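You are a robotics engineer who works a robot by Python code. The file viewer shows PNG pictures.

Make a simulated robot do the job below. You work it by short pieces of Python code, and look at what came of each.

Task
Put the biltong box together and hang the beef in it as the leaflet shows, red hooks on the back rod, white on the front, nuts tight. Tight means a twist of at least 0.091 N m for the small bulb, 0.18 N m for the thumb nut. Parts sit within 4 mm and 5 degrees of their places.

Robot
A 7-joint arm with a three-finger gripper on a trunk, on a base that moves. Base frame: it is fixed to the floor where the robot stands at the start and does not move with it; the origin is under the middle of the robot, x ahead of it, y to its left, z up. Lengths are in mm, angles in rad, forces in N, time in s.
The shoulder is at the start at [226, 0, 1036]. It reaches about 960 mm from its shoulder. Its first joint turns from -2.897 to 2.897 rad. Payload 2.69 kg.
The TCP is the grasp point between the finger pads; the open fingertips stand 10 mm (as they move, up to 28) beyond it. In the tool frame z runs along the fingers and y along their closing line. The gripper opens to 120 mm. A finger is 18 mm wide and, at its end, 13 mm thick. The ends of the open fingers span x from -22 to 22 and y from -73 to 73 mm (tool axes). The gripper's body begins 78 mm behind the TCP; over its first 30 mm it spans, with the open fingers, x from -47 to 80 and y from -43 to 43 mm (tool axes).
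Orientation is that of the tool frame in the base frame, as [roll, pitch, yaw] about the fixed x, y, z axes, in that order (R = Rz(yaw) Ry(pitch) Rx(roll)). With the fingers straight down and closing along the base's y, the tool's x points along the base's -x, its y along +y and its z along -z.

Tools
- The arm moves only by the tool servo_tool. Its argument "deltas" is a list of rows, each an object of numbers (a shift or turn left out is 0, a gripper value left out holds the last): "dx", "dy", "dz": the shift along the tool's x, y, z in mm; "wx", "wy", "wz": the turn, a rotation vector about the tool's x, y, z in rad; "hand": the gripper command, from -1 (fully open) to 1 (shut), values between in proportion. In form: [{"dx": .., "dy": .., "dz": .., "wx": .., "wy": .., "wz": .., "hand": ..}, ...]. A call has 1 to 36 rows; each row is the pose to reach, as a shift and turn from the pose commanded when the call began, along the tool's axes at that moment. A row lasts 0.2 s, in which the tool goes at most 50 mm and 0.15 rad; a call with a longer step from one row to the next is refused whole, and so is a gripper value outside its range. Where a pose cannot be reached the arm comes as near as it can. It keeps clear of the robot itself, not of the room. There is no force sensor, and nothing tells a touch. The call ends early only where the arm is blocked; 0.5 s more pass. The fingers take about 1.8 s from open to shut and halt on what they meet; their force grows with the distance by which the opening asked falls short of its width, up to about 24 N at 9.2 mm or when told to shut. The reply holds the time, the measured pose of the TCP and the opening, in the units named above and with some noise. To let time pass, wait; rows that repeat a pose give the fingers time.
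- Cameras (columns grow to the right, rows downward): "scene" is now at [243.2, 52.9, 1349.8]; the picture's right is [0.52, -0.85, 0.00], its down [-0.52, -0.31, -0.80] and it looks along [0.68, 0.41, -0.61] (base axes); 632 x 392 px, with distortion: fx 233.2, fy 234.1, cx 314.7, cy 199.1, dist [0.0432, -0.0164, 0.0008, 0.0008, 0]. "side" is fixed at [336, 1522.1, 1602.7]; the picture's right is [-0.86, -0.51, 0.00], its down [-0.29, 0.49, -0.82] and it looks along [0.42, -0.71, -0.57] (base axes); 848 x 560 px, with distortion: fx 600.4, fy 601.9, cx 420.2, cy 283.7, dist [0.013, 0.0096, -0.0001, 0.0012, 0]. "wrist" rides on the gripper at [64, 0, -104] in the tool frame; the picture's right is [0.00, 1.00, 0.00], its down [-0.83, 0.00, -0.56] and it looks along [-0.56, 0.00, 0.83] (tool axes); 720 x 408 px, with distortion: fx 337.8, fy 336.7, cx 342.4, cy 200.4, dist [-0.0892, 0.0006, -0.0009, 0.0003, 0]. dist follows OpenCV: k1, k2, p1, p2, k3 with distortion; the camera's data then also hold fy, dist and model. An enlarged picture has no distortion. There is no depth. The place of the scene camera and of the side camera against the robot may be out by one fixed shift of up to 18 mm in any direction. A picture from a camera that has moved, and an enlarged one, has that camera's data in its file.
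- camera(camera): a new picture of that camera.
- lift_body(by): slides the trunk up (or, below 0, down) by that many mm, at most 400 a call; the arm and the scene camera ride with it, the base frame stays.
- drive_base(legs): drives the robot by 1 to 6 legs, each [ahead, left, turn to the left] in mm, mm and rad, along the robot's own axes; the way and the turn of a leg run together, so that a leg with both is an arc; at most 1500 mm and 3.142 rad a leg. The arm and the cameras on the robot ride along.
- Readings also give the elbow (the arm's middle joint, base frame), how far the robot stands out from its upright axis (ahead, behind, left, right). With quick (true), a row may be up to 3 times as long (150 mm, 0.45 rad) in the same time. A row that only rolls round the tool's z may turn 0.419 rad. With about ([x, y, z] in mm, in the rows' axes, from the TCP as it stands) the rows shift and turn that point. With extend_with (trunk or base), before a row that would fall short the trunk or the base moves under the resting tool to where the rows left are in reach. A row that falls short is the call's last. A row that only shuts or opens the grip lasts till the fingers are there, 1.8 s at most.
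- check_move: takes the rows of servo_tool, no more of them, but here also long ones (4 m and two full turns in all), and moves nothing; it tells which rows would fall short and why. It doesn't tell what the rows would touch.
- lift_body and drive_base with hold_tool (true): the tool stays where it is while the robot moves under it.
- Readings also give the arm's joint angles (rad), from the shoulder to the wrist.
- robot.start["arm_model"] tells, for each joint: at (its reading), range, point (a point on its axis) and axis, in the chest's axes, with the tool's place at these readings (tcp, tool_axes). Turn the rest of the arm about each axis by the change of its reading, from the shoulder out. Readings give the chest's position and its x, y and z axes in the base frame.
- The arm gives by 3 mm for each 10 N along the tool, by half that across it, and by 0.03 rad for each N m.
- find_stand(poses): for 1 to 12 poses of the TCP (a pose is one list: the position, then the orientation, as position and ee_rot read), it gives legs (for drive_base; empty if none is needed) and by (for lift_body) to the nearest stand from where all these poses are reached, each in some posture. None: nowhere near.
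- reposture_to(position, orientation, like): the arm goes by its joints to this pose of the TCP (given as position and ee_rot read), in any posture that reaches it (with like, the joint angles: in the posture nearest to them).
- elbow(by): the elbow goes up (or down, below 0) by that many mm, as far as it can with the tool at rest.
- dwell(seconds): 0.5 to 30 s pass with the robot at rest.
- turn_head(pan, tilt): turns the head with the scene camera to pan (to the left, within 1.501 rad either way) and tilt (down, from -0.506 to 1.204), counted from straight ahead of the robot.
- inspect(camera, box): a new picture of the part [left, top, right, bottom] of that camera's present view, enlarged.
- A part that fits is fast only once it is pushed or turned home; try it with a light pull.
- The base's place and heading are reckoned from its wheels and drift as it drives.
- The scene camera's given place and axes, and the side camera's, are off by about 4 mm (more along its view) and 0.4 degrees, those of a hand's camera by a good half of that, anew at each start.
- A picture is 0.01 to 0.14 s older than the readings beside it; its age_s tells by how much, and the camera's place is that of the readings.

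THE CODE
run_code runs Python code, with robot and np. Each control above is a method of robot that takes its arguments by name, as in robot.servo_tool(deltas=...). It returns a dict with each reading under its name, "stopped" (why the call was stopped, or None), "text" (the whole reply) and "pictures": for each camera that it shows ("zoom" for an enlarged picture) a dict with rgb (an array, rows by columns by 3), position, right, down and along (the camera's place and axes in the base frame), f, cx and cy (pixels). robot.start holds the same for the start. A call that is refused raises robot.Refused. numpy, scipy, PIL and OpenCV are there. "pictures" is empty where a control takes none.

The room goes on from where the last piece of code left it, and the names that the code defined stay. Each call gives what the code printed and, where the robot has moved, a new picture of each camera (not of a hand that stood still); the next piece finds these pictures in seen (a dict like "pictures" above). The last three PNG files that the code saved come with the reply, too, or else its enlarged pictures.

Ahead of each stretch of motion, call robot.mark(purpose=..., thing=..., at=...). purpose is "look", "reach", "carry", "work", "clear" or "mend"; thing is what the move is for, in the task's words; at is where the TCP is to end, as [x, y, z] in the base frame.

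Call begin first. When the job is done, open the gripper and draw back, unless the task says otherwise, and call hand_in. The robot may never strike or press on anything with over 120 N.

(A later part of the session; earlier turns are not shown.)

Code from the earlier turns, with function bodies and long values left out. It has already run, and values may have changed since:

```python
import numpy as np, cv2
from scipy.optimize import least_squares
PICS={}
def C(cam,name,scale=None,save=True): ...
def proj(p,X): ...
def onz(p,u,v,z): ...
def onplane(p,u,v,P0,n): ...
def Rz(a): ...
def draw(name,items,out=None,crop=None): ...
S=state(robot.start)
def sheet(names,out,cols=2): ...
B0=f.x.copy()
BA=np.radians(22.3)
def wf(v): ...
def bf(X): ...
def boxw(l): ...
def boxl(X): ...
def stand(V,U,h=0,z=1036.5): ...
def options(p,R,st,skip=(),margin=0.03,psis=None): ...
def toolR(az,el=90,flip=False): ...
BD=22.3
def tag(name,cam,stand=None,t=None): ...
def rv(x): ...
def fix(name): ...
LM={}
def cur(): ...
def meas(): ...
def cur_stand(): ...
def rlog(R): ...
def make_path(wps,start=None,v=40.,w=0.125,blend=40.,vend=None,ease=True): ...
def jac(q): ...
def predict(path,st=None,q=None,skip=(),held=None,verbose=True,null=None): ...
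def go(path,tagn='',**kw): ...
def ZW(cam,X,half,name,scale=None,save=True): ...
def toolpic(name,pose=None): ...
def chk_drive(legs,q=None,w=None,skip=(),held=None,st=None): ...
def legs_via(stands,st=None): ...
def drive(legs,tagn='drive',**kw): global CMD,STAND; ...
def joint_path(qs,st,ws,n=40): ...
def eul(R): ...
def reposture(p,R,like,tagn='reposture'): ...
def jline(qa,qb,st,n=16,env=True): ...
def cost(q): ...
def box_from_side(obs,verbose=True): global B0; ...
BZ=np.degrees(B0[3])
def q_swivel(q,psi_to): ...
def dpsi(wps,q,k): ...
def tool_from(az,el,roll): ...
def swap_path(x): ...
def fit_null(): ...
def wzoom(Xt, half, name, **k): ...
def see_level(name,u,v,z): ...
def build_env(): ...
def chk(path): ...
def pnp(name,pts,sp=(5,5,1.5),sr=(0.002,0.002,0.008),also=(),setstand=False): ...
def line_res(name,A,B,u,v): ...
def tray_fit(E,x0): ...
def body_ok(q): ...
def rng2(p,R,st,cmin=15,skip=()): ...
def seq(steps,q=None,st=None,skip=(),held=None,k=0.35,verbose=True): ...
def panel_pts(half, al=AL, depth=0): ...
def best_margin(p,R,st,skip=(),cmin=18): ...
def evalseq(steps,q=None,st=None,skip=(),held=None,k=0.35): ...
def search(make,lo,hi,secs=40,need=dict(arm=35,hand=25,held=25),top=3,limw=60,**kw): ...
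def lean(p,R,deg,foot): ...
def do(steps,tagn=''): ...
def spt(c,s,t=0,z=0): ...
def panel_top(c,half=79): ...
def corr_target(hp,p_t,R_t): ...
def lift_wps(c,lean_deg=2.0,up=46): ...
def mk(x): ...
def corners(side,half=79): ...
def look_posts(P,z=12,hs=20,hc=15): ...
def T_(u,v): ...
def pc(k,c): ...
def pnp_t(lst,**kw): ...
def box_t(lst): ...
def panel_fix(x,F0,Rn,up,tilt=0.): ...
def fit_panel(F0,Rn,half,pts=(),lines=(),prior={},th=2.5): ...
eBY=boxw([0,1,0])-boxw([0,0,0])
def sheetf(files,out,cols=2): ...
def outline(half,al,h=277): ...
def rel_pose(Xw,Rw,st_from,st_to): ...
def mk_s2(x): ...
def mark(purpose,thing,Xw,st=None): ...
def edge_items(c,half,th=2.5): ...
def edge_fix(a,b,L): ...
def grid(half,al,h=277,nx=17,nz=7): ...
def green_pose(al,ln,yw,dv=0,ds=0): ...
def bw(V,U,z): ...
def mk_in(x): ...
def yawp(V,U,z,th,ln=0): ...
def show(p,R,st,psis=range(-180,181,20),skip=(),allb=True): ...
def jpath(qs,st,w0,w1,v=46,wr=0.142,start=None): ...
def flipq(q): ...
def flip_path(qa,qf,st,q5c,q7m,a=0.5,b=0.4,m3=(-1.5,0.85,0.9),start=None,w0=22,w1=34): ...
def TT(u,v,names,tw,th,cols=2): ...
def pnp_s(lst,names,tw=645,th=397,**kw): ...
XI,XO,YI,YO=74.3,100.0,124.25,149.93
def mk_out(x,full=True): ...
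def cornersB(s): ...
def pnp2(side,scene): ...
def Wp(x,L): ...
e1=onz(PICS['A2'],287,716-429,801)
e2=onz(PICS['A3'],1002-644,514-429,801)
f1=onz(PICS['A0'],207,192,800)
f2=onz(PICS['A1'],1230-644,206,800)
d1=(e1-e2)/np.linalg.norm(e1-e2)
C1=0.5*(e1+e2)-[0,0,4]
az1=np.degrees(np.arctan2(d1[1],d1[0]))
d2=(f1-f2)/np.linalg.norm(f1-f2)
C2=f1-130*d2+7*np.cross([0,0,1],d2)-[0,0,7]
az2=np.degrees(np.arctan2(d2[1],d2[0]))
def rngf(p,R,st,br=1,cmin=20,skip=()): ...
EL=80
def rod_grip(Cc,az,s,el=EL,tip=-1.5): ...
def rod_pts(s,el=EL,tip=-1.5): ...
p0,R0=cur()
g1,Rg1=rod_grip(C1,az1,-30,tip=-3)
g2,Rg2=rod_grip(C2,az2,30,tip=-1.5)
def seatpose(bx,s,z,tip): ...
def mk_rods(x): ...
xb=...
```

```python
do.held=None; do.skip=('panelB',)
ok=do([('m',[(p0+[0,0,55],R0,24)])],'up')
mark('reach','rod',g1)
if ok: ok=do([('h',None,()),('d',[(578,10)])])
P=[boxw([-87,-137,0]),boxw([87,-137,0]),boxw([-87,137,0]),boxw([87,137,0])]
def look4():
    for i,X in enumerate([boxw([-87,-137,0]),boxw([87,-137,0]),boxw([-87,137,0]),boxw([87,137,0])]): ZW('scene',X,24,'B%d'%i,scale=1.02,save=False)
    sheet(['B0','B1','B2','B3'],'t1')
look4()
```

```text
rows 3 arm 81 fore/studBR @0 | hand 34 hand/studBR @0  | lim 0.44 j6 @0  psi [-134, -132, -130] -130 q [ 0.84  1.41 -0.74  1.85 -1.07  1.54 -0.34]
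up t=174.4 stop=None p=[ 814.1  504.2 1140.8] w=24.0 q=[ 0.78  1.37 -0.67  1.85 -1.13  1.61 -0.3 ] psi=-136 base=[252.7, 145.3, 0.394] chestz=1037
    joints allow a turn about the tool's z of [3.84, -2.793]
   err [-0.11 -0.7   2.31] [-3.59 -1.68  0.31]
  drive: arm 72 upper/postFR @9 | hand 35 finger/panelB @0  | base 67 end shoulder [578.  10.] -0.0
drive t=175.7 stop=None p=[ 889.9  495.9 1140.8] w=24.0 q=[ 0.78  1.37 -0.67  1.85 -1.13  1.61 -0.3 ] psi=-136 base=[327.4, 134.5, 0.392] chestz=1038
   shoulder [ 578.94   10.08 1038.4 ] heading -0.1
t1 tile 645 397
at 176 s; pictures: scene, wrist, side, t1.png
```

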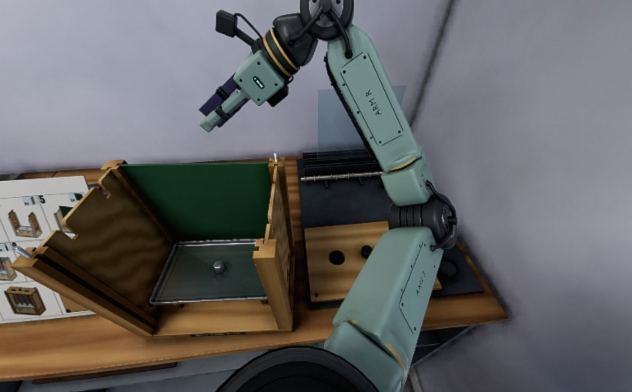

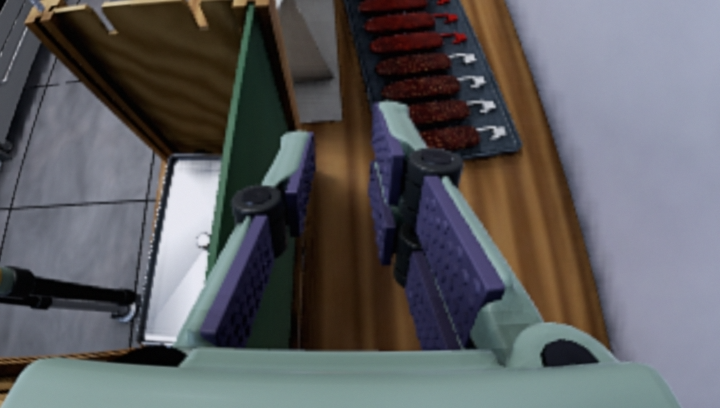

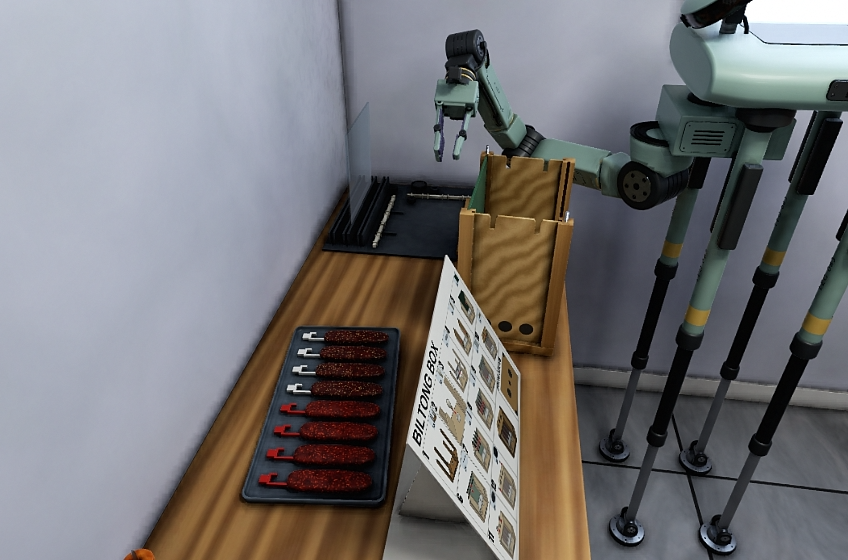

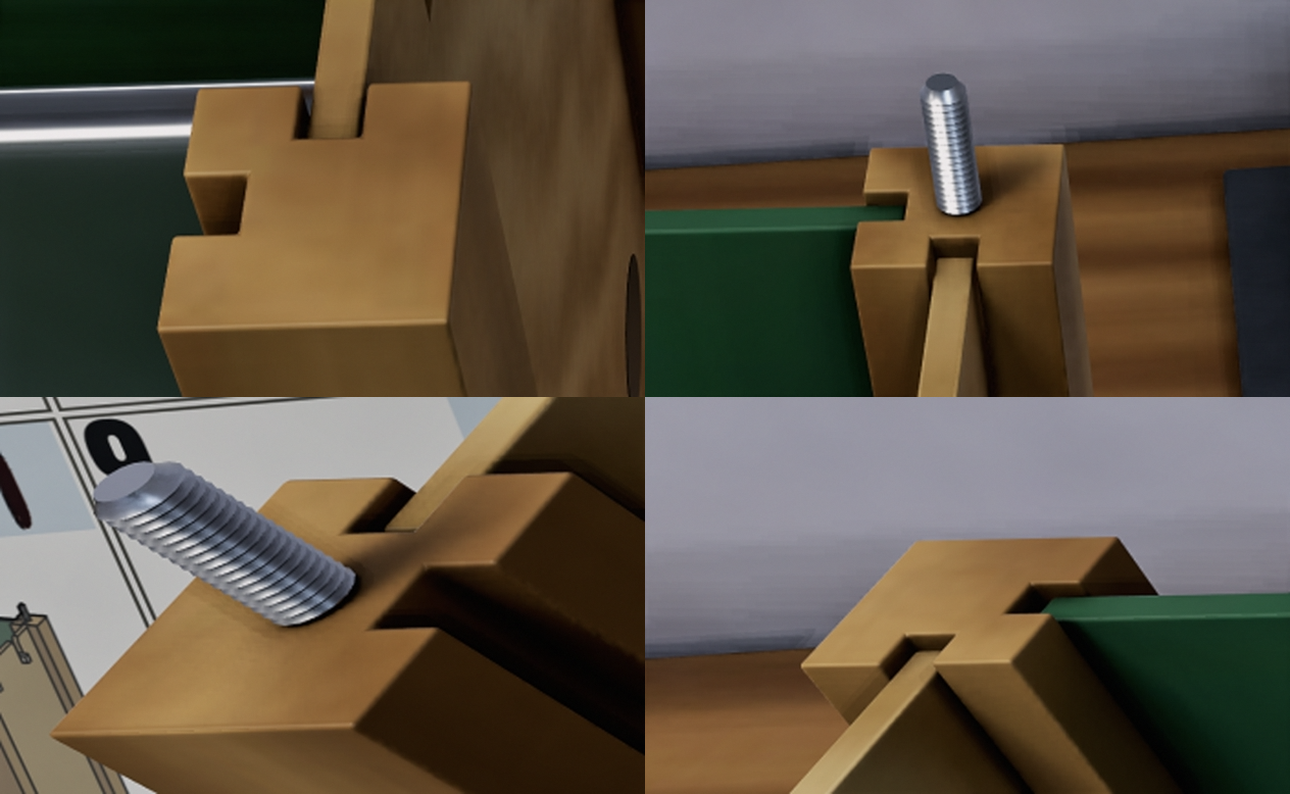

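```python
pnp_s([((-XI,-YI),198,89),((-XI,-YO),469,82),((-XO,-YO),448,321),((-XO,-YI),159,327),((XO,-YI),872,149),((XO,-YO),1062,145),((XI,-YO),1053,263),((XI,-YI),851,266),((-XI,YO),287,480),((-XI,YI),570,472),((-XO,YI),354,727),((-XO,YO),50,735),((XO,YO),917,541),((XO,YI),1116,537),((XI,YI),1012,661),((XI,YO),802,665)],['B0','B1','B2','B3'],setstand=True)
steps=[('h',None,()),('m',[(bw(1060,0,1100),toolR(BZ+90,62),24),(g1+[0,0,45]+bw(-3,0,0),Rg1,22)])]
seq(steps,k=0.1)
ok=do(steps,'pre')
C('wrist','w0',1.5,save=False); tag('w0','wrist'); fix('w0')
def rod_items(Cc,az):
    d=np.array([np.cos(np.radians(az)),np.sin(np.radians(az)),0]); n=np.cross([0,0,1],d)
    return [([Cc+s*d+[0,0,7]-7*n,Cc+s*d+[0,0,7]+7*n],'lime') for s in (-130,-98,-82,-38,-22,22,38,82,98,130)]
draw('w0',rod_items(C1,az1),out='t1')
```

```text
pnp [-0.17 -0.61  0.67] [-1.21 -0.02 -0.69] res px 2.7
  rows 14 arm 34 wrist/clear @13 | hand 19 finger/rack @13  | lim 0.08 j6 @4  psi [-134, -127, -121, -116, -111, -107, -104] -102 q [ 0.81  1.56 -1.34  0.9  -1.55  1.73 -1.48]
  rows 14 arm 34 wrist/clear @13 | hand 19 finger/rack @13  | lim 0.18 j6 @3  psi [-132, -122, -112, -104, -98, -94, -91] -90 q [ 0.83  1.65 -1.53  0.9  -1.36  1.64 -1.5 ]
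pre t=179.5 stop=None p=[1194.7  270.2  867.7] w=21.9 q=[ 0.82  1.62 -1.46  0.9  -1.43  1.68 -1.49] psi=-95 base=[327.8, 134.4, 0.392] chestz=1037
    joints allow a turn about the tool's z of [4.538, -1.396]
   err [-1.56 -0.38  0.63] [-3.03 -1.92 -2.96]
at 180 s; pictures: scene, wrist, side, t1.png
```

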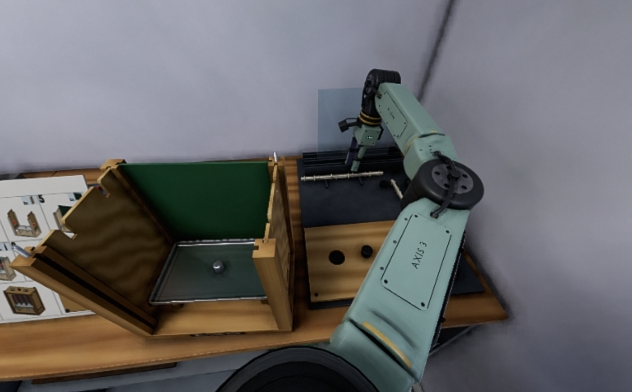

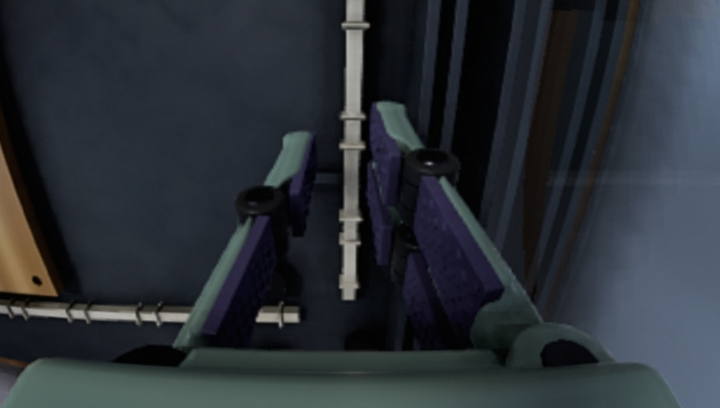

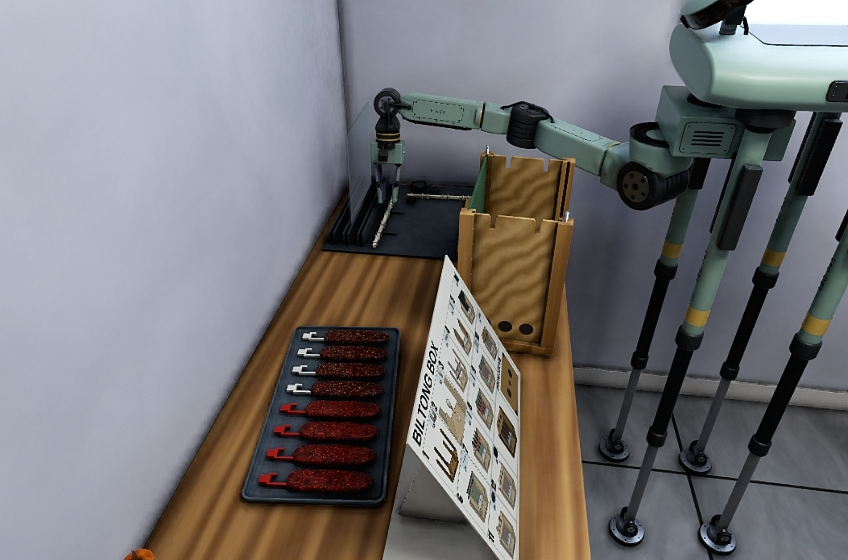

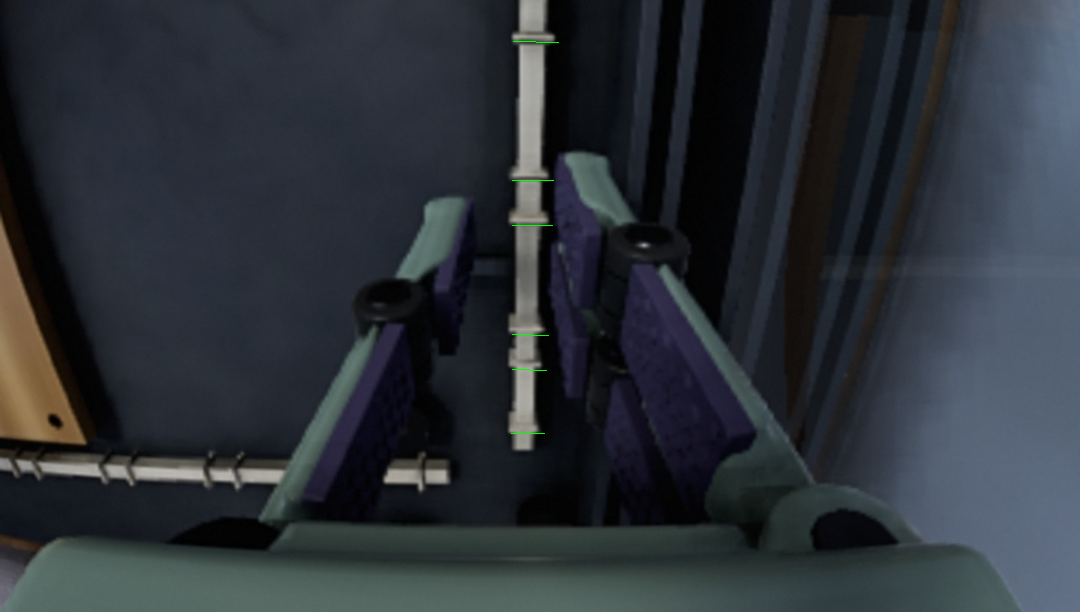

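```python
for i,s in enumerate((22,-30,-90,-130)): ZW('wrist',C1+s*d1+[0,0,7],40,'W%d'%i,scale=0.9,save=False)
sheet(['W0','W1','W2','W3'],'t1')
```

```text
t1 tile 648 370
at 180 s; pictures: t1.png
```

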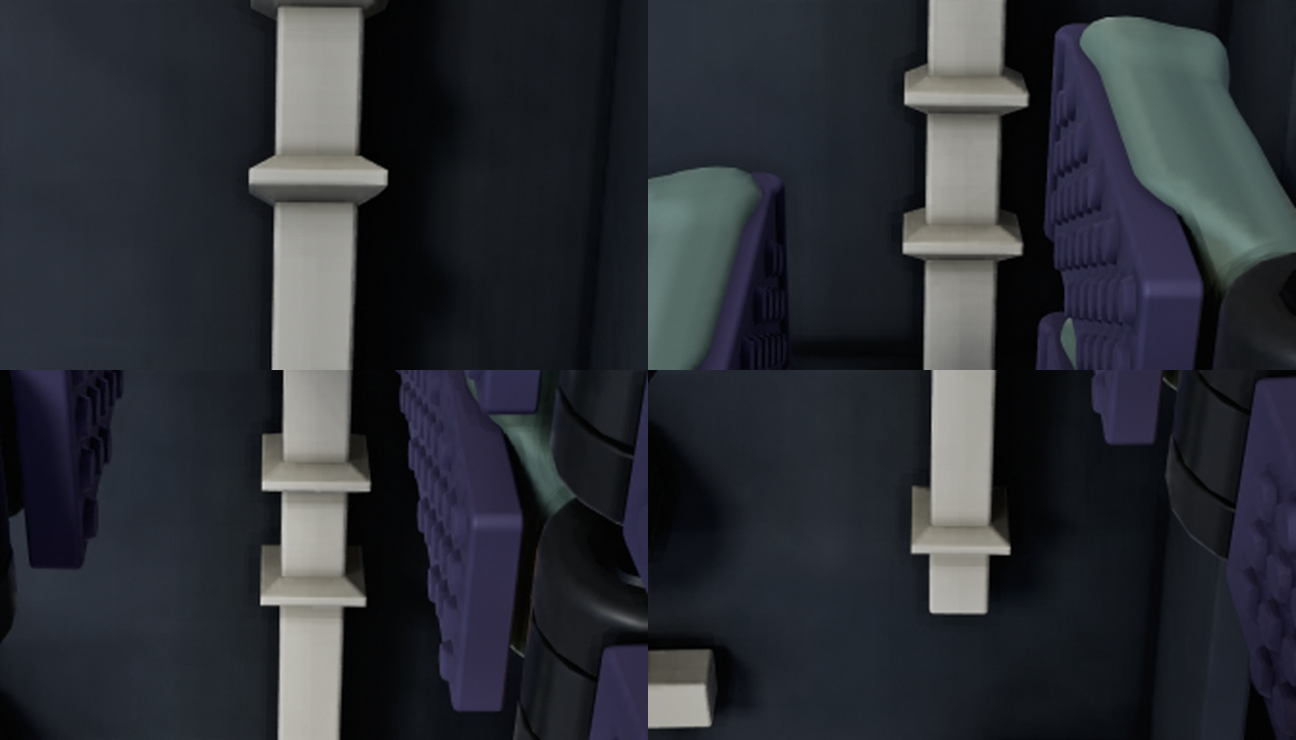

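```python
WN=['W0','W1','W2','W3']
def fit_rod(obs,az0,C0,level=True,names=WN,tw=648,th=370,hc=6.5):
    "obs: (s,u,v) of collar-top centres in the wrist sheet. Returns rod centre relative to the TCP (world axes), azimuth, pitch"
    hp=(np.zeros(3),meas()[1])
    def res(x):
        d=np.array([np.cos(x[3])*np.cos(x[4]),np.sin(x[3])*np.cos(x[4]),np.sin(x[4])]); r=[]
        for s,u,v in obs:
            n,uu,vv=TT(u,v,names,tw,th); r+=list(proj(toolpic(n,hp),x[:3]+s*d+[0,0,hc])[0]-(uu,vv))
        return np.r_[r,x[4]/(0.002 if level else 0.1)]
    f=least_squares(res,np.r_[C0,np.radians(az0),0],x_scale=[1,1,1,.005,.005]); print('rod rel',bf(f.x[:3]),'az %.2f pitch %.2f'%tuple(np.degrees(f.x[3:])),'res',f.fun.round(1)); return f.x[:3],np.degrees(f.x[3]),f.x[4]
cr,azr,_=fit_rod([(22,318,177),(-22,966,98),(-38,963,242),(-82,316,486),(-98,313,601),(-130,961,549)],az1,C1-meas()[0])
print('model',bf(C1-meas()[0]),az1,'cmd-meas',bf(cur()[0]-meas()[0]))
```

```text
rod rel [  5.27  35.48 -68.97] az 112.27 pitch -0.34 res [-0.1 -2.2  0.3 -0.4 -0.3  5.2 -0.   0.1  0.2  0.8 -0.2 -3.6 -3. ]
model [  4.32  33.73 -70.7 ] 112.76288924632715 cmd-meas [ 1.59 -0.25 -0.63]
at 180 s; pictures: none, as the robot has not moved
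```

```python
def goto_rel(dp,Rt,w,up=14,v=14,settle=1,skip=(),tagn='down'):
    p,R=cur(); hp=meas(); tg=p+dp; Rc=rv(0.7*rlog(Rt@hp[1].T))@R
    wps=[(tg+[0,0,up],Rc,w),(tg,Rc,w)] if -dp[2]>up+4 else [(tg,Rc,w)]
    path=make_path(wps,v=v,blend=8)+[(tg,Rc,w)]*settle
    predict(path,skip=skip)
    return chk(path) and go(path,tagn)
dp,Rt=rod_grip(cr,azr,-30,tip=-3); print(bf(dp))
goto_rel(dp,Rt,22,up=25,skip=('bench',))
for i,s in enumerate((22,-30,-90,-130)): ZW('wrist',C1+s*d1+[0,0,7],50,'W%d'%i,scale=0.9,save=False)
ZW('side',cur()[0]+[0,0,-20],20,'W0',scale=0.76,save=False); ZW('scene',cur()[0]+[0,0,-20],15,'W3',scale=1.02,save=False)
sheet(['W0','W1','W2','W3'],'t1')
```

```text
[  5.25   1.5  -43.91]
  rows 6 arm 21 wrist/clear @5 | hand 1 finger/rack @4  | lim 0.35 j6 @0  psi [-94, -93, -92, -92, -91, -91] -91 q [ 0.81  1.59 -1.54  0.87 -1.4   1.59 -1.51]
down t=181.0 stop=None p=[1199.7  271.7  822.8] w=21.9 q=[ 0.81  1.56 -1.49  0.89 -1.46  1.62 -1.5 ] psi=-94 base=[327.8, 134.4, 0.392] chestz=1037
    joints allow a turn about the tool's z of [4.538, -1.396]
   err [-0.84 -2.29 -0.36] [-5.15 -3.24  0.98]
t1 tile 648 429
at 181 s; pictures: scene, wrist, side, t1.png
```

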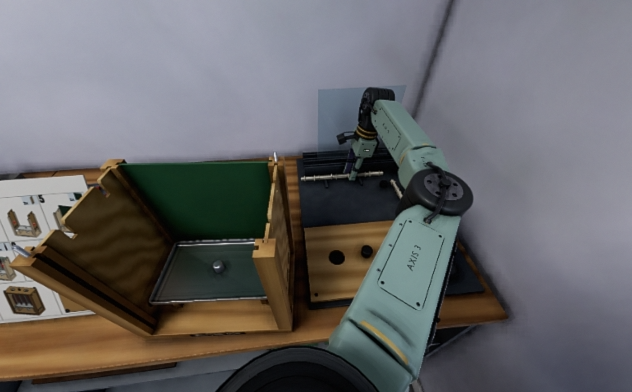

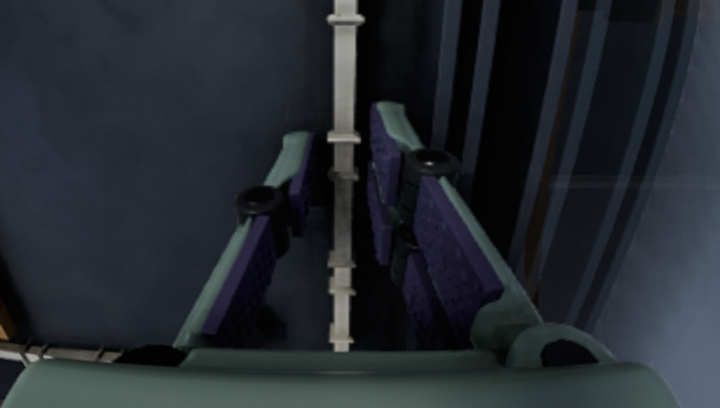

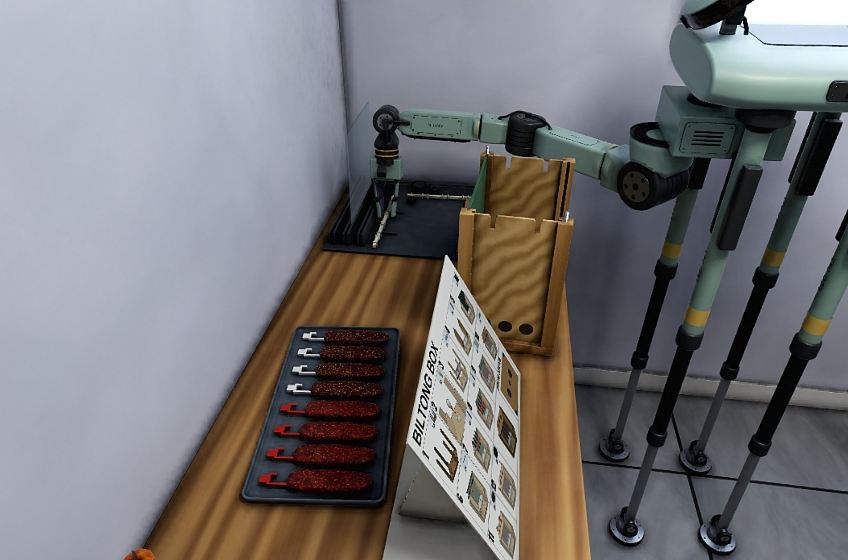

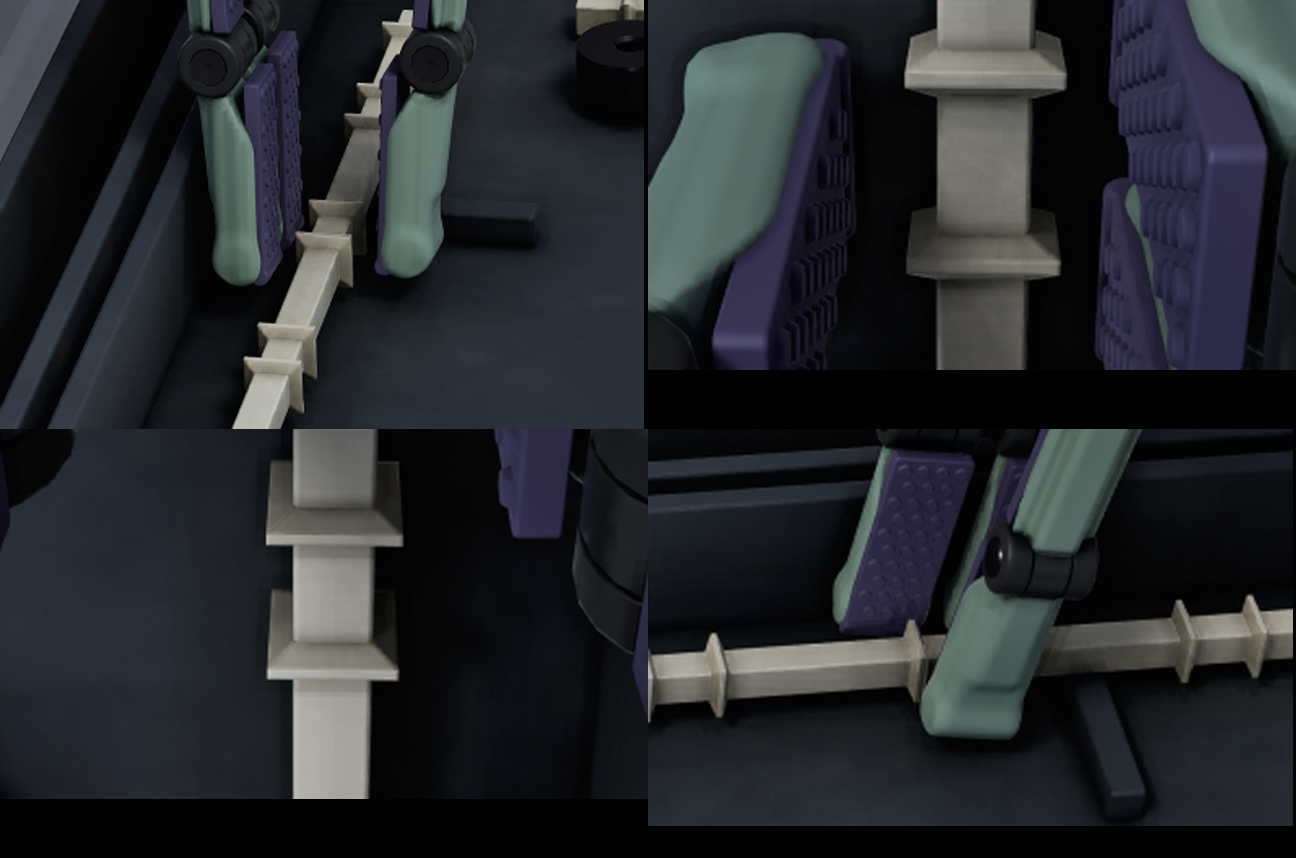

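```python
cr,azr,_=fit_rod([(-22.3,986,79),(-37.7,983,266),(-82.3,334,539),(-97.7,333,674)],az1,C1-meas()[0],th=429)
dp,Rt=rod_grip(cr,azr,-30,tip=-3); print(bf(dp))
hp=meas(); dd=np.array([np.cos(np.radians(azr)),np.sin(np.radians(azr)),0])
for s in (-22.3,-37.7): print([ (hp[1].T@(cr+s*dd+[0,0,z])).round(1) for z in (6.5,0,-3)])
print([proj(toolpic('W1'),X)[0].round()+[648,0] for X in ([9,-11,28.5],[-9,-11,28.5],[-4,11,28.5])])
```

```text
rod rel [  0.4   34.58 -23.68] az 112.30 pitch 0.02 res [-0.3  2.3  0.4 -3.9  0.3  3.4 -0.3 -1.8  0.2]
[0.4  0.6  1.39]
[array([ 9.2,  0.5, 19. ]), array([ 8.1,  0.5, 25.4]), array([ 7.6,  0.4, 28.4])]
[array([-6. ,  0.4, 16.4]), array([-7.1,  0.4, 22.8]), array([-7.6,  0.4, 25.8])]
[array([851.,  36.]), array([858., 223.]), array([1103.,  175.])]
at 181 s; pictures: none, as the robot has not moved
```

```python
p,R=cur(); go([(p,R,6),(p,R,6)],'grip')
mark('carry','rod',boxw([40,-30,-2]))
hB,RB=seatpose(40,-30,34,-3)
steps=[('h',rod_pts(-30,tip=-3),('bench','rack')),('m',[(p+[0,0,35]+bw(-2,0,0),R,6),(bw(1109,-56,1125),R,6),(hB+bw(40,-10,2),RB,6),(hB,RB,6)])]
e=evalseq(steps,k=0.1); print(e)
if 11<S['w']<14 and e['short']<0.5: do(steps,'carry')
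def notch_pics(bx,z=0,hs=24,hc=18): look_posts([boxw([bx,-137,z]),boxw([bx,137,z])],z=0,hs=hs,hc=hc)
notch_pics(40,14,32,22)
```

```text
grip t=182.2 stop=None p=[1199.3  272.2  822.8] w=13.4 q=[ 0.81  1.56 -1.49  0.88 -1.45  1.62 -1.5 ] psi=-95 base=[327.8, 134.4, 0.392] chestz=1037
    joints allow a turn about the tool's z of [4.538, -1.396]
   err [-1.24 -1.79 -0.36] [ 3.36 -2.85  0.44]
{'rows': 131, 'arm': 1000000000.0, 'hand': 1000000000.0, 'held': 1000000000.0, 'short': np.float64(1467.5017444366795), 'body': 0, 'lim': 1000000000.0}
t1 tile 645 429
at 182 s; pictures: scene, wrist, side, t1.png
```

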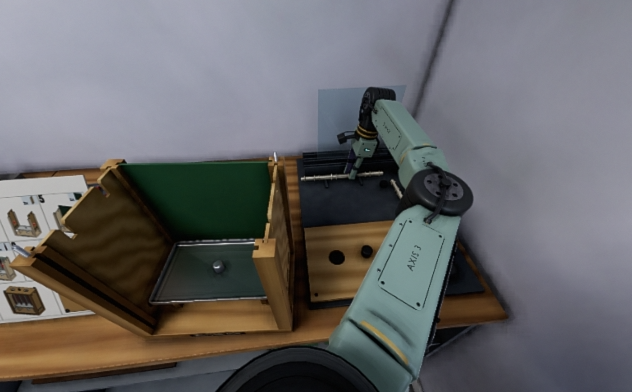

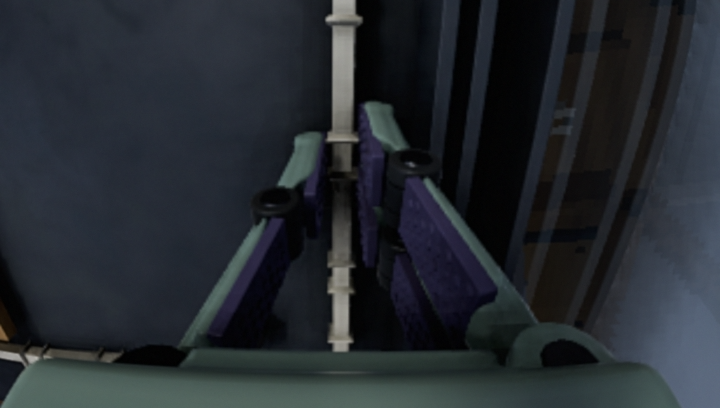

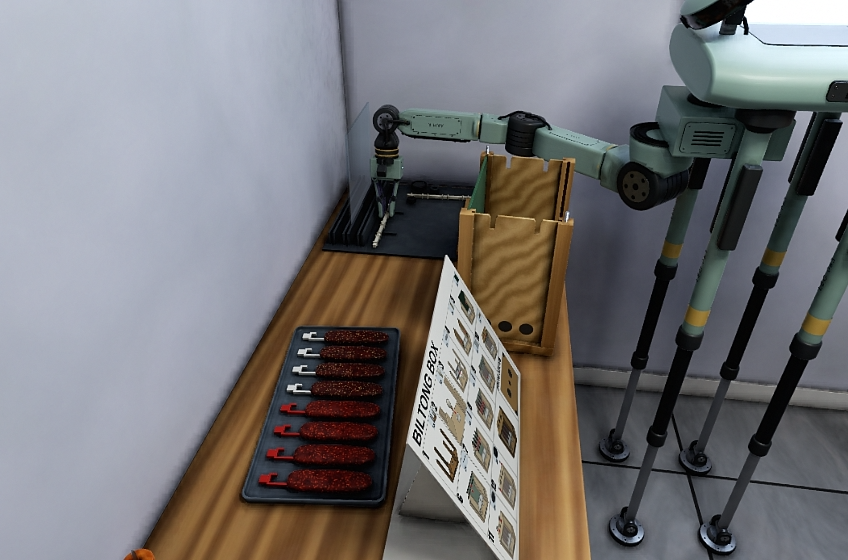

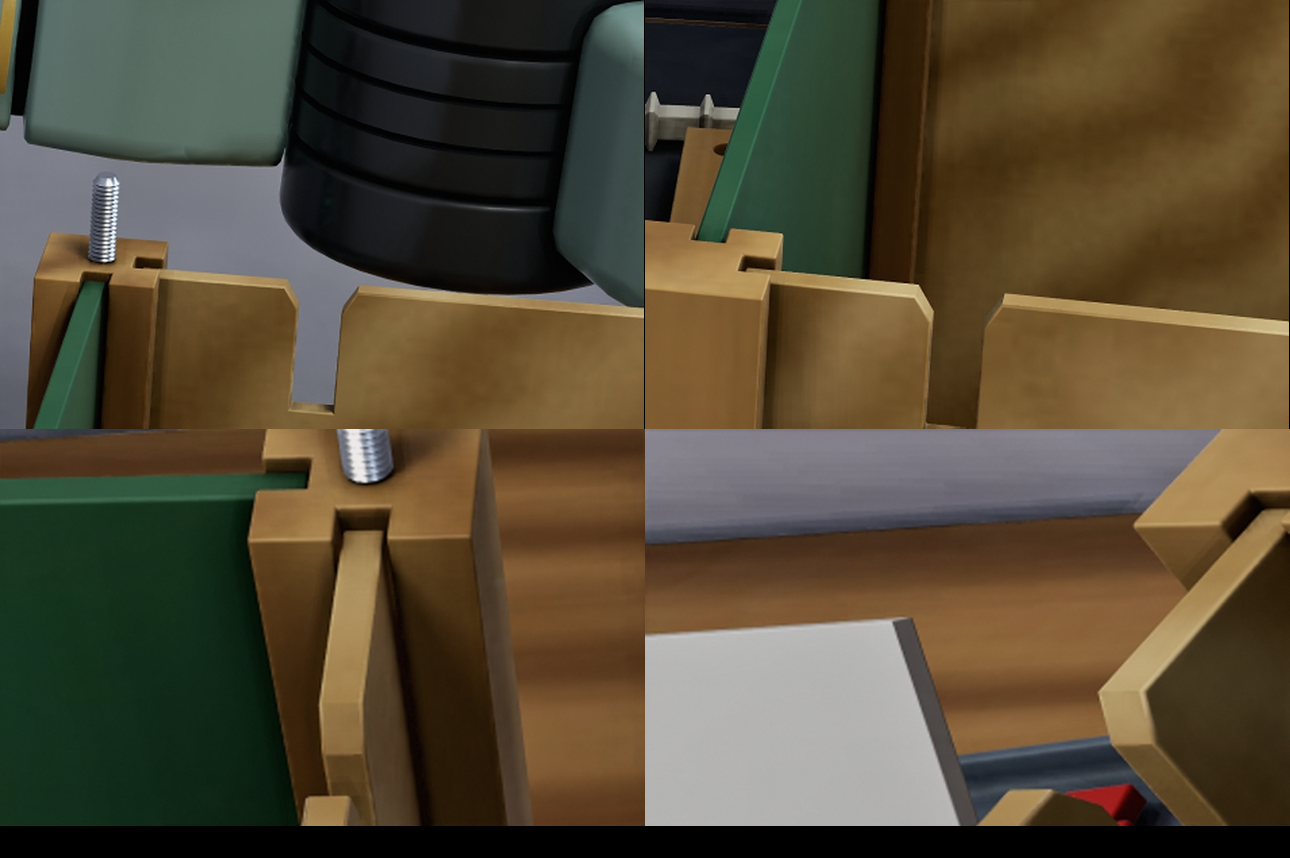

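```python
for wpt in steps[1][1]: print(bf(wpt[0]))
print(bf(p), S['q'], bf(cur_stand()[0]))
path=make_path(steps[1][1]); print(len(path))
```

```text
[  33.38 1223.03 -865.16]
[1109.  -56. 1125.]
[  429.36   871.75 -1090.68]
[  389.36   881.75 -1092.68]
[  29.31 1223.03 -830.69] [ 0.81  1.56 -1.49  0.88 -1.45  1.62 -1.5 ] [  228.73   575.4  -1012.26]
131
at 182 s; pictures: none, as the robot has not moved
```

```python
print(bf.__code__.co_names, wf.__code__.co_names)
RB=Rz(BA)
print(bf(cur()[0]), bf(cur_stand()[0]), bf(boxw([0,0,0])))
import types
def gnames(co):
    import dis
    s={i.argval for i in dis.get_instructions(co) if i.opname=='LOAD_GLOBAL'}
    for c in co.co_consts:
        if isinstance(c,types.CodeType): s|=gnames(c)
    return s
use={}
for n,f in list(globals().items()):
    if isinstance(f,types.FunctionType) and f.__globals__ is globals():
        for g_ in gnames(f.__code__):
            if g_ in globals() and not callable(globals()[g_]) and not isinstance(globals()[g_],types.ModuleType): use.setdefault(g_,[]).append(n)
print({k:v[:3] for k,v in use.items()})
```

```text
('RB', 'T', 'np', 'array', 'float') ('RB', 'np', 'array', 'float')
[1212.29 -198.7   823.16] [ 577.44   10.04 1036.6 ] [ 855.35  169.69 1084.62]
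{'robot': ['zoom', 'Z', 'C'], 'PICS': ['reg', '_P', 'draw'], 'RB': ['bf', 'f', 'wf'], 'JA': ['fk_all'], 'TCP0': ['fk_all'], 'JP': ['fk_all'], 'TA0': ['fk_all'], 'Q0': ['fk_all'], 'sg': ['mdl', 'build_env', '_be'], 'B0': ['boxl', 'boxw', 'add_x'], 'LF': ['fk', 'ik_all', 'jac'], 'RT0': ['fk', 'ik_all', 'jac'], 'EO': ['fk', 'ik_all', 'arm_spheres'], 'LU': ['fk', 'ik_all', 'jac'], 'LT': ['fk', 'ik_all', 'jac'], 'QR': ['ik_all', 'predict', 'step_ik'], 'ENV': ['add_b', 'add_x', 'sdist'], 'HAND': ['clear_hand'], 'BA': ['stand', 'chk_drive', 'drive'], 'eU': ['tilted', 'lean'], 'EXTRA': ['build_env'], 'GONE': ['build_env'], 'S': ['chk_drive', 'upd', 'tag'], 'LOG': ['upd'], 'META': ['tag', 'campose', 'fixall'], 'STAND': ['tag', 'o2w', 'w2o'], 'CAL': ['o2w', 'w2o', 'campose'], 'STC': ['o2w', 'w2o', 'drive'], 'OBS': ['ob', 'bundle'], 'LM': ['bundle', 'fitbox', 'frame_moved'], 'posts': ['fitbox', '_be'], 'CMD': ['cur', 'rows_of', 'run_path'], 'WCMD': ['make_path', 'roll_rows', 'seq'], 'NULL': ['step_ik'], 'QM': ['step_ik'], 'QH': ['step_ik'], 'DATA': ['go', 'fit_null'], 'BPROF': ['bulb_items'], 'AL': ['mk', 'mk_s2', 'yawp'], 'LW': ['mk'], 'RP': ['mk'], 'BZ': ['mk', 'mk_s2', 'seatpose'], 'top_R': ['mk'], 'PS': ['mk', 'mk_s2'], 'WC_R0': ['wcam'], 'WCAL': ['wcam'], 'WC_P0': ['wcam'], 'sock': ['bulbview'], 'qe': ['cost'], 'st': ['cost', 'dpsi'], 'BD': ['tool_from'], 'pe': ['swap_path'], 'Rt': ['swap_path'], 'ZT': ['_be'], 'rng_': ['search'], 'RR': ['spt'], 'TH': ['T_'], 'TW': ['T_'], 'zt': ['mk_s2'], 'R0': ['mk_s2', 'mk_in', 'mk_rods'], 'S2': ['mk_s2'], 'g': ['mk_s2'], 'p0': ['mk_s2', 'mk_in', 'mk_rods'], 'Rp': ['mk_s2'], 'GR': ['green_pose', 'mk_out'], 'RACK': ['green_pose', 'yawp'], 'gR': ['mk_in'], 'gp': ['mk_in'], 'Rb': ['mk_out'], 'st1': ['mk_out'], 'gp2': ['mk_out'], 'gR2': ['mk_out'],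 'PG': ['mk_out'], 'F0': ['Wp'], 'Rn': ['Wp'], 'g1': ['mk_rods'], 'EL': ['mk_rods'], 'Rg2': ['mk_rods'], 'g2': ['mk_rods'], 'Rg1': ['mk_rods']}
at 182 s; pictures: none, as the robot has not moved
```

```python
p,R=cur(); hB,RhB=seatpose(40,-30,34,-3)
steps=[('h',rod_pts(-30,tip=-3),('bench','rack')),('m',[(p+[0,0,35]+bw(-2,0,0),R,6),(bw(1109,-56,1125),R,6),(hB+bw(40,-10,2),RhB,6),(hB,RhB,6)])]
e=evalseq(steps,k=0.1); print(e)
if e['short']<0.5 and e['rows']<25 and e['held']>10: do(steps,'carry')
notch_pics(40,14,32,26)
```

```text
{'rows': 18, 'arm': np.float64(25.791897578865374), 'hand': np.float64(26.136913235632306), 'held': np.float64(8.665295075560055), 'short': np.float64(0.009646814030328393), 'body': 0, 'lim': np.float64(0.049848903083960394), 'q': array([ 0.97,  2.11, -0.91,  1.93, -0.76,  1.72, -0.22]), 'st': (array([ 530.44,  228.4 , 1036.6 ]), array([[ 0.93, -0.38,  0.  ],
       [ 0.38,  0.93,  0.  ],
       [ 0.  ,  0.  ,  1.  ]]))}
t1 tile 645 429
at 182 s; pictures: t1.png
```

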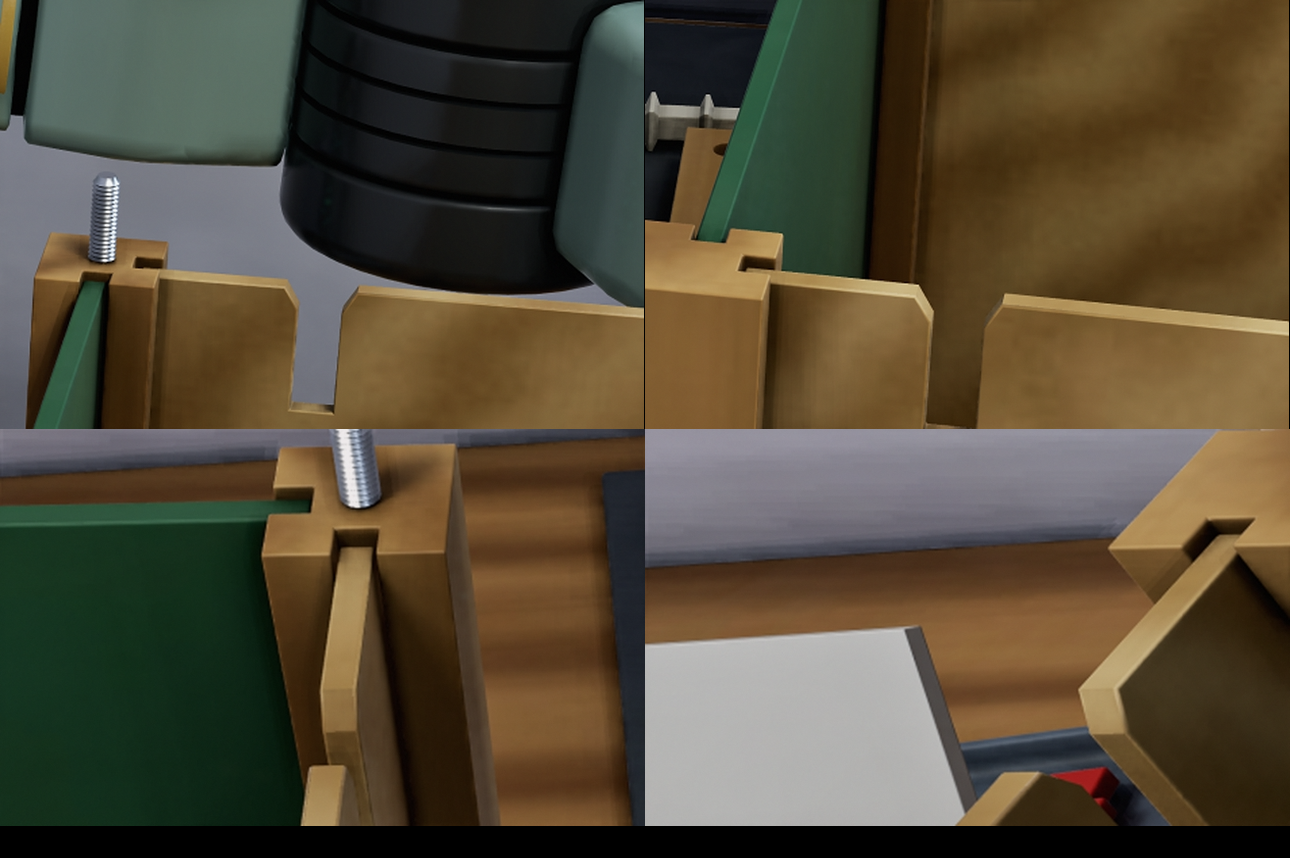

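```python
hB,RhB=seatpose(40,-30,16,-3)
steps=[('h',rod_pts(-30,tip=-3),('bench','rack')),('m',[(p+[0,0,35]+bw(-2,0,0),R,6),(bw(1100,-50,1150),R,6),(hB+bw(30,-8,30),RhB,6),(hB,RhB,6)],dict(blend=20))]
e=evalseq(steps,k=0.1); print(e)
if e['short']<0.5 and e['rows']<25 and e['held']>10: do(steps,'carry')
notch_pics(40,4,28,24)
```

```text
{'rows': 19, 'arm': np.float64(25.335947767096073), 'hand': np.float64(25.749898232295216), 'held': np.float64(11.54332814684992), 'short': np.float64(0.00932880258025303), 'body': 0, 'lim': np.float64(0.03558561705375407), 'q': array([ 0.98,  2.09, -0.93,  1.97, -0.78,  1.69, -0.21]), 'st': (array([ 530.44,  228.4 , 1036.6 ]), array([[ 0.93, -0.38,  0.  ],
       [ 0.38,  0.93,  0.  ],
       [ 0.  ,  0.  ,  1.  ]]))}
  rows 19 arm 24 wrist/clear @0 | hand 25 hand/clear @0 | held 12 panelL @18 | lim 0.07 j2 @15  psi [-94, -92, -89, -87, -85, -84, -86] -86 q [ 0.92  2.02 -0.9   1.97 -0.83  1.75 -0.15]
carry t=186.5 stop=None p=[ 777.2  456.5 1125.6] w=13.4 q=[ 0.91  2.   -0.9   1.98 -0.83  1.76 -0.14] psi=-87 base=[327.8, 134.4, 0.392] chestz=1039
    joints allow a turn about the tool's z of [3.142, -2.967]
   err [-1.12 -1.17 -0.09] [ 2.78  2.59 -0.1 ]
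t1 tile 645 429
at 186 s; pictures: scene, wrist, side, t1.png
```

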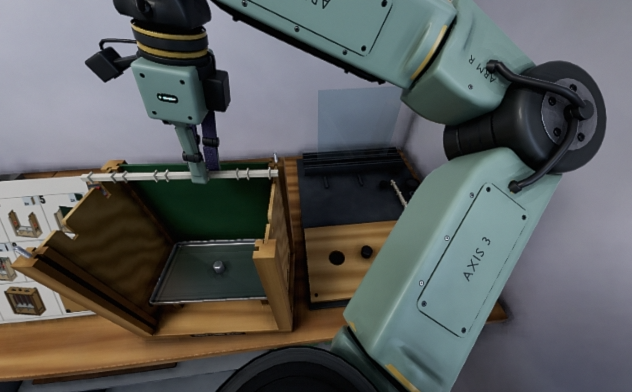

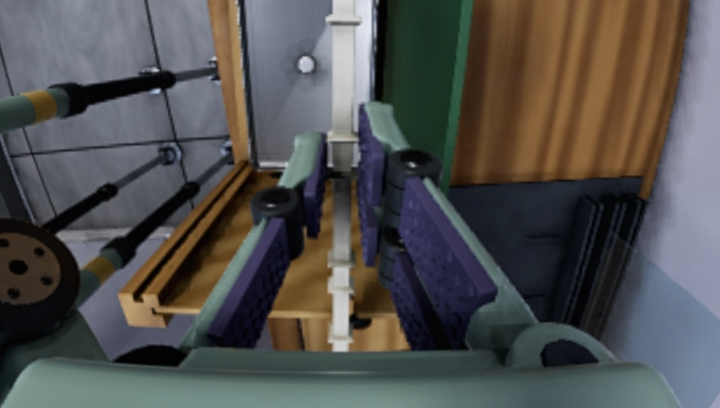

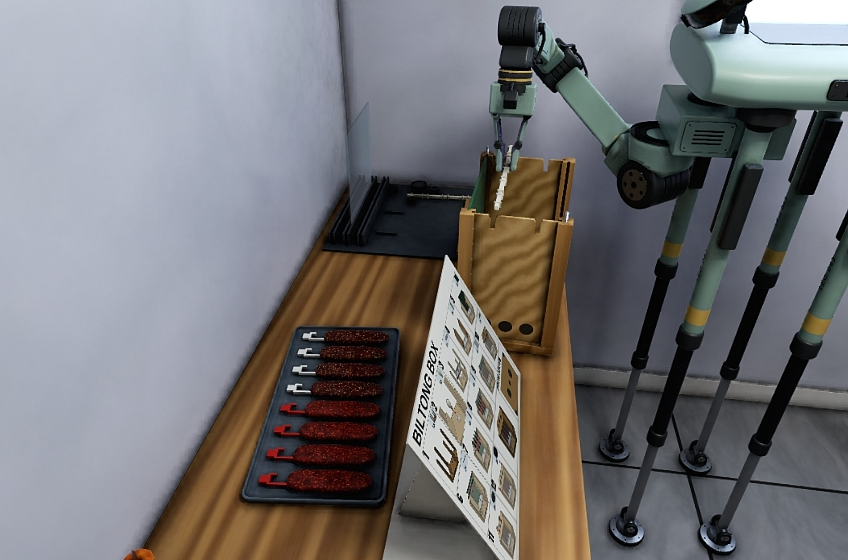

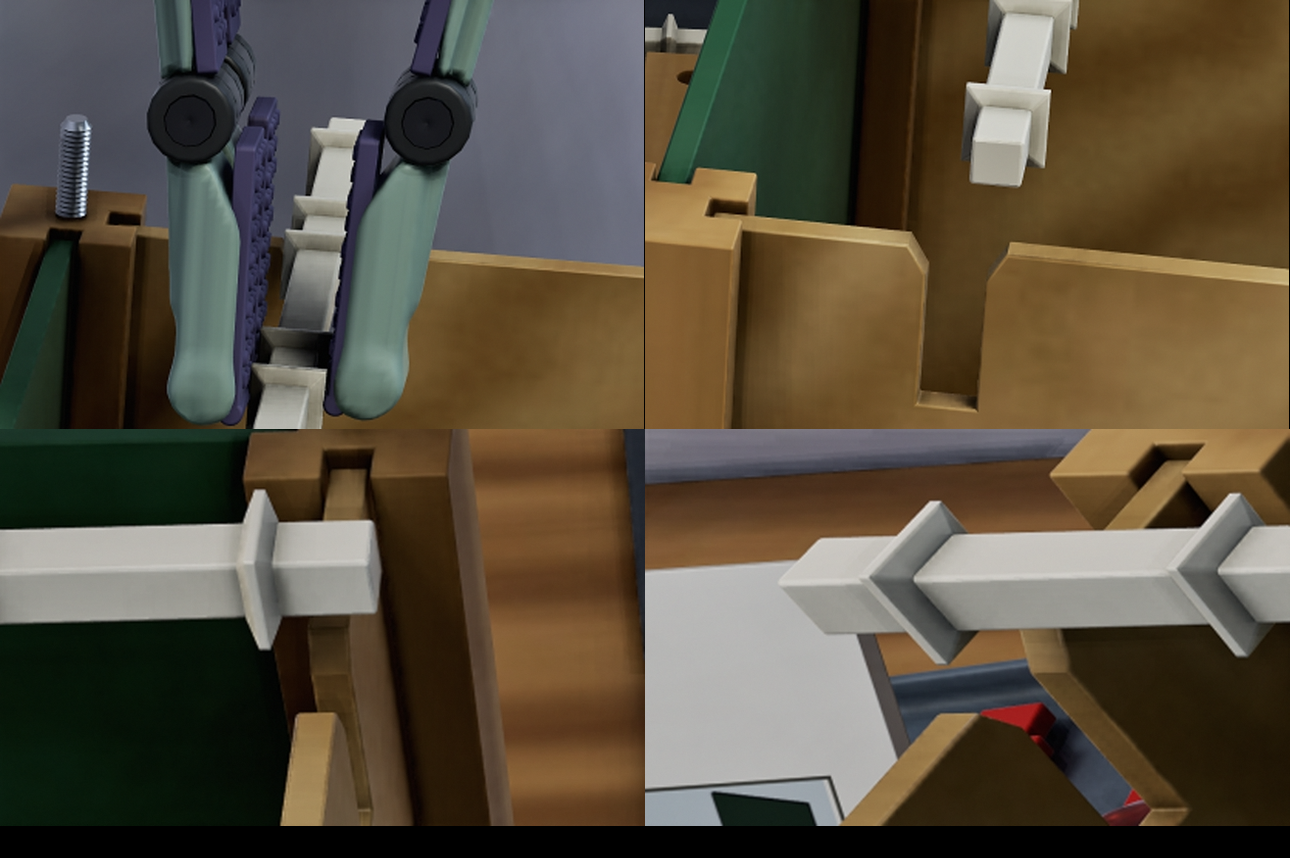

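```python
pnp2([((XI,-YO),145,193),((XI,-YI),136,246),((XI,YI),756,173),((XI,YO),739,247)],[((XI,-YO),449,475),((XI,-YI),244,481),((XI,YO),1051,477)])
for u,v in ((917,405),(977,409),(904,244),(1005,255)):
    n,uu,vv=T_(u,v); print(boxl(onplane(PICS[n],uu,vv,boxw([0,139.6,0]),eBY)).round(1))
Fr=boxw([40,0,0]); Rr=Rz(B0[3]+np.pi/2); E_=143.3
xr=fit_panel(Fr,Rr,137,pts=[((E_,-4,4),973,141),((E_,4,4),1024,145),((E_,-4,-4),970,183),((E_,4,-4),1020,187),((130,-6.6,6.6),968,85),((130,6.6,6.6),1051,92),((-E_,-4,4),330,119),((-130,-6.6,6.6),312,129),
  ((-E_,-4,4),372,520),((-E_,4,4),369,560),((-E_,4,-4),378,612),((-130,-6.6,6.6),260,490),((-130,6.6,-6.6),264,649),((E_,-4,4),819,538),((E_,4,4),781,584),((E_,4,-4),824,633),((130,-6.6,6.6),936,502),((130,6.6,6.6),865,578),((130,6.6,-6.6),943,662)])
```

```text
pnp [ 0.89  0.6  -0.02] [ 0.35 -0.44 -0.61] res px 4.7
  pnp [ 0.72 -0.28  0.25] [ 0.34 -0.06  1.61] res px 0.9
[ 45.3 139.6 -30.3]
[ 35.8 139.6 -29.9]
[ 49.1 139.6  -2. ]
[ 33.3 139.6  -2.1]
panel: off (along,normal,up) [-1.36  3.6  15.6 ] rot mrad [ 2.05 -0.01  9.15] sd [0.06 0.09 0.08] [7.63 0.55 0.6 ] res 9.6
  corners [array([-1.36,  2.35, 15.59]), array([-1.37,  4.85, 15.6 ])]
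at 186 s; pictures: none, as the robot has not moved
```

```python
xr[1]+=0.4; xr[3]=0
pt,Rt=panel_fix(xr,Fr,Rr,1.0)
path=make_path([(pt+[0,0,9],Rt,6),(pt,Rt,6)],v=6,blend=3)
if chk(path): go(path,'align')
notch_pics(40,-8,24,20)
```

```text
align t=187.8 stop=None p=[ 779.9  460.4 1111.8] w=13.4 q=[ 0.91  1.99 -0.93  2.   -0.85  1.73 -0.13] psi=-86 base=[327.8, 134.4, 0.392] chestz=1039
    joints allow a turn about the tool's z of [3.142, -2.967]
   err [-1.51  0.29  0.71] [1.25 4.13 0.4 ]
t1 tile 645 429
at 188 s; pictures: scene, wrist, side, t1.png
```

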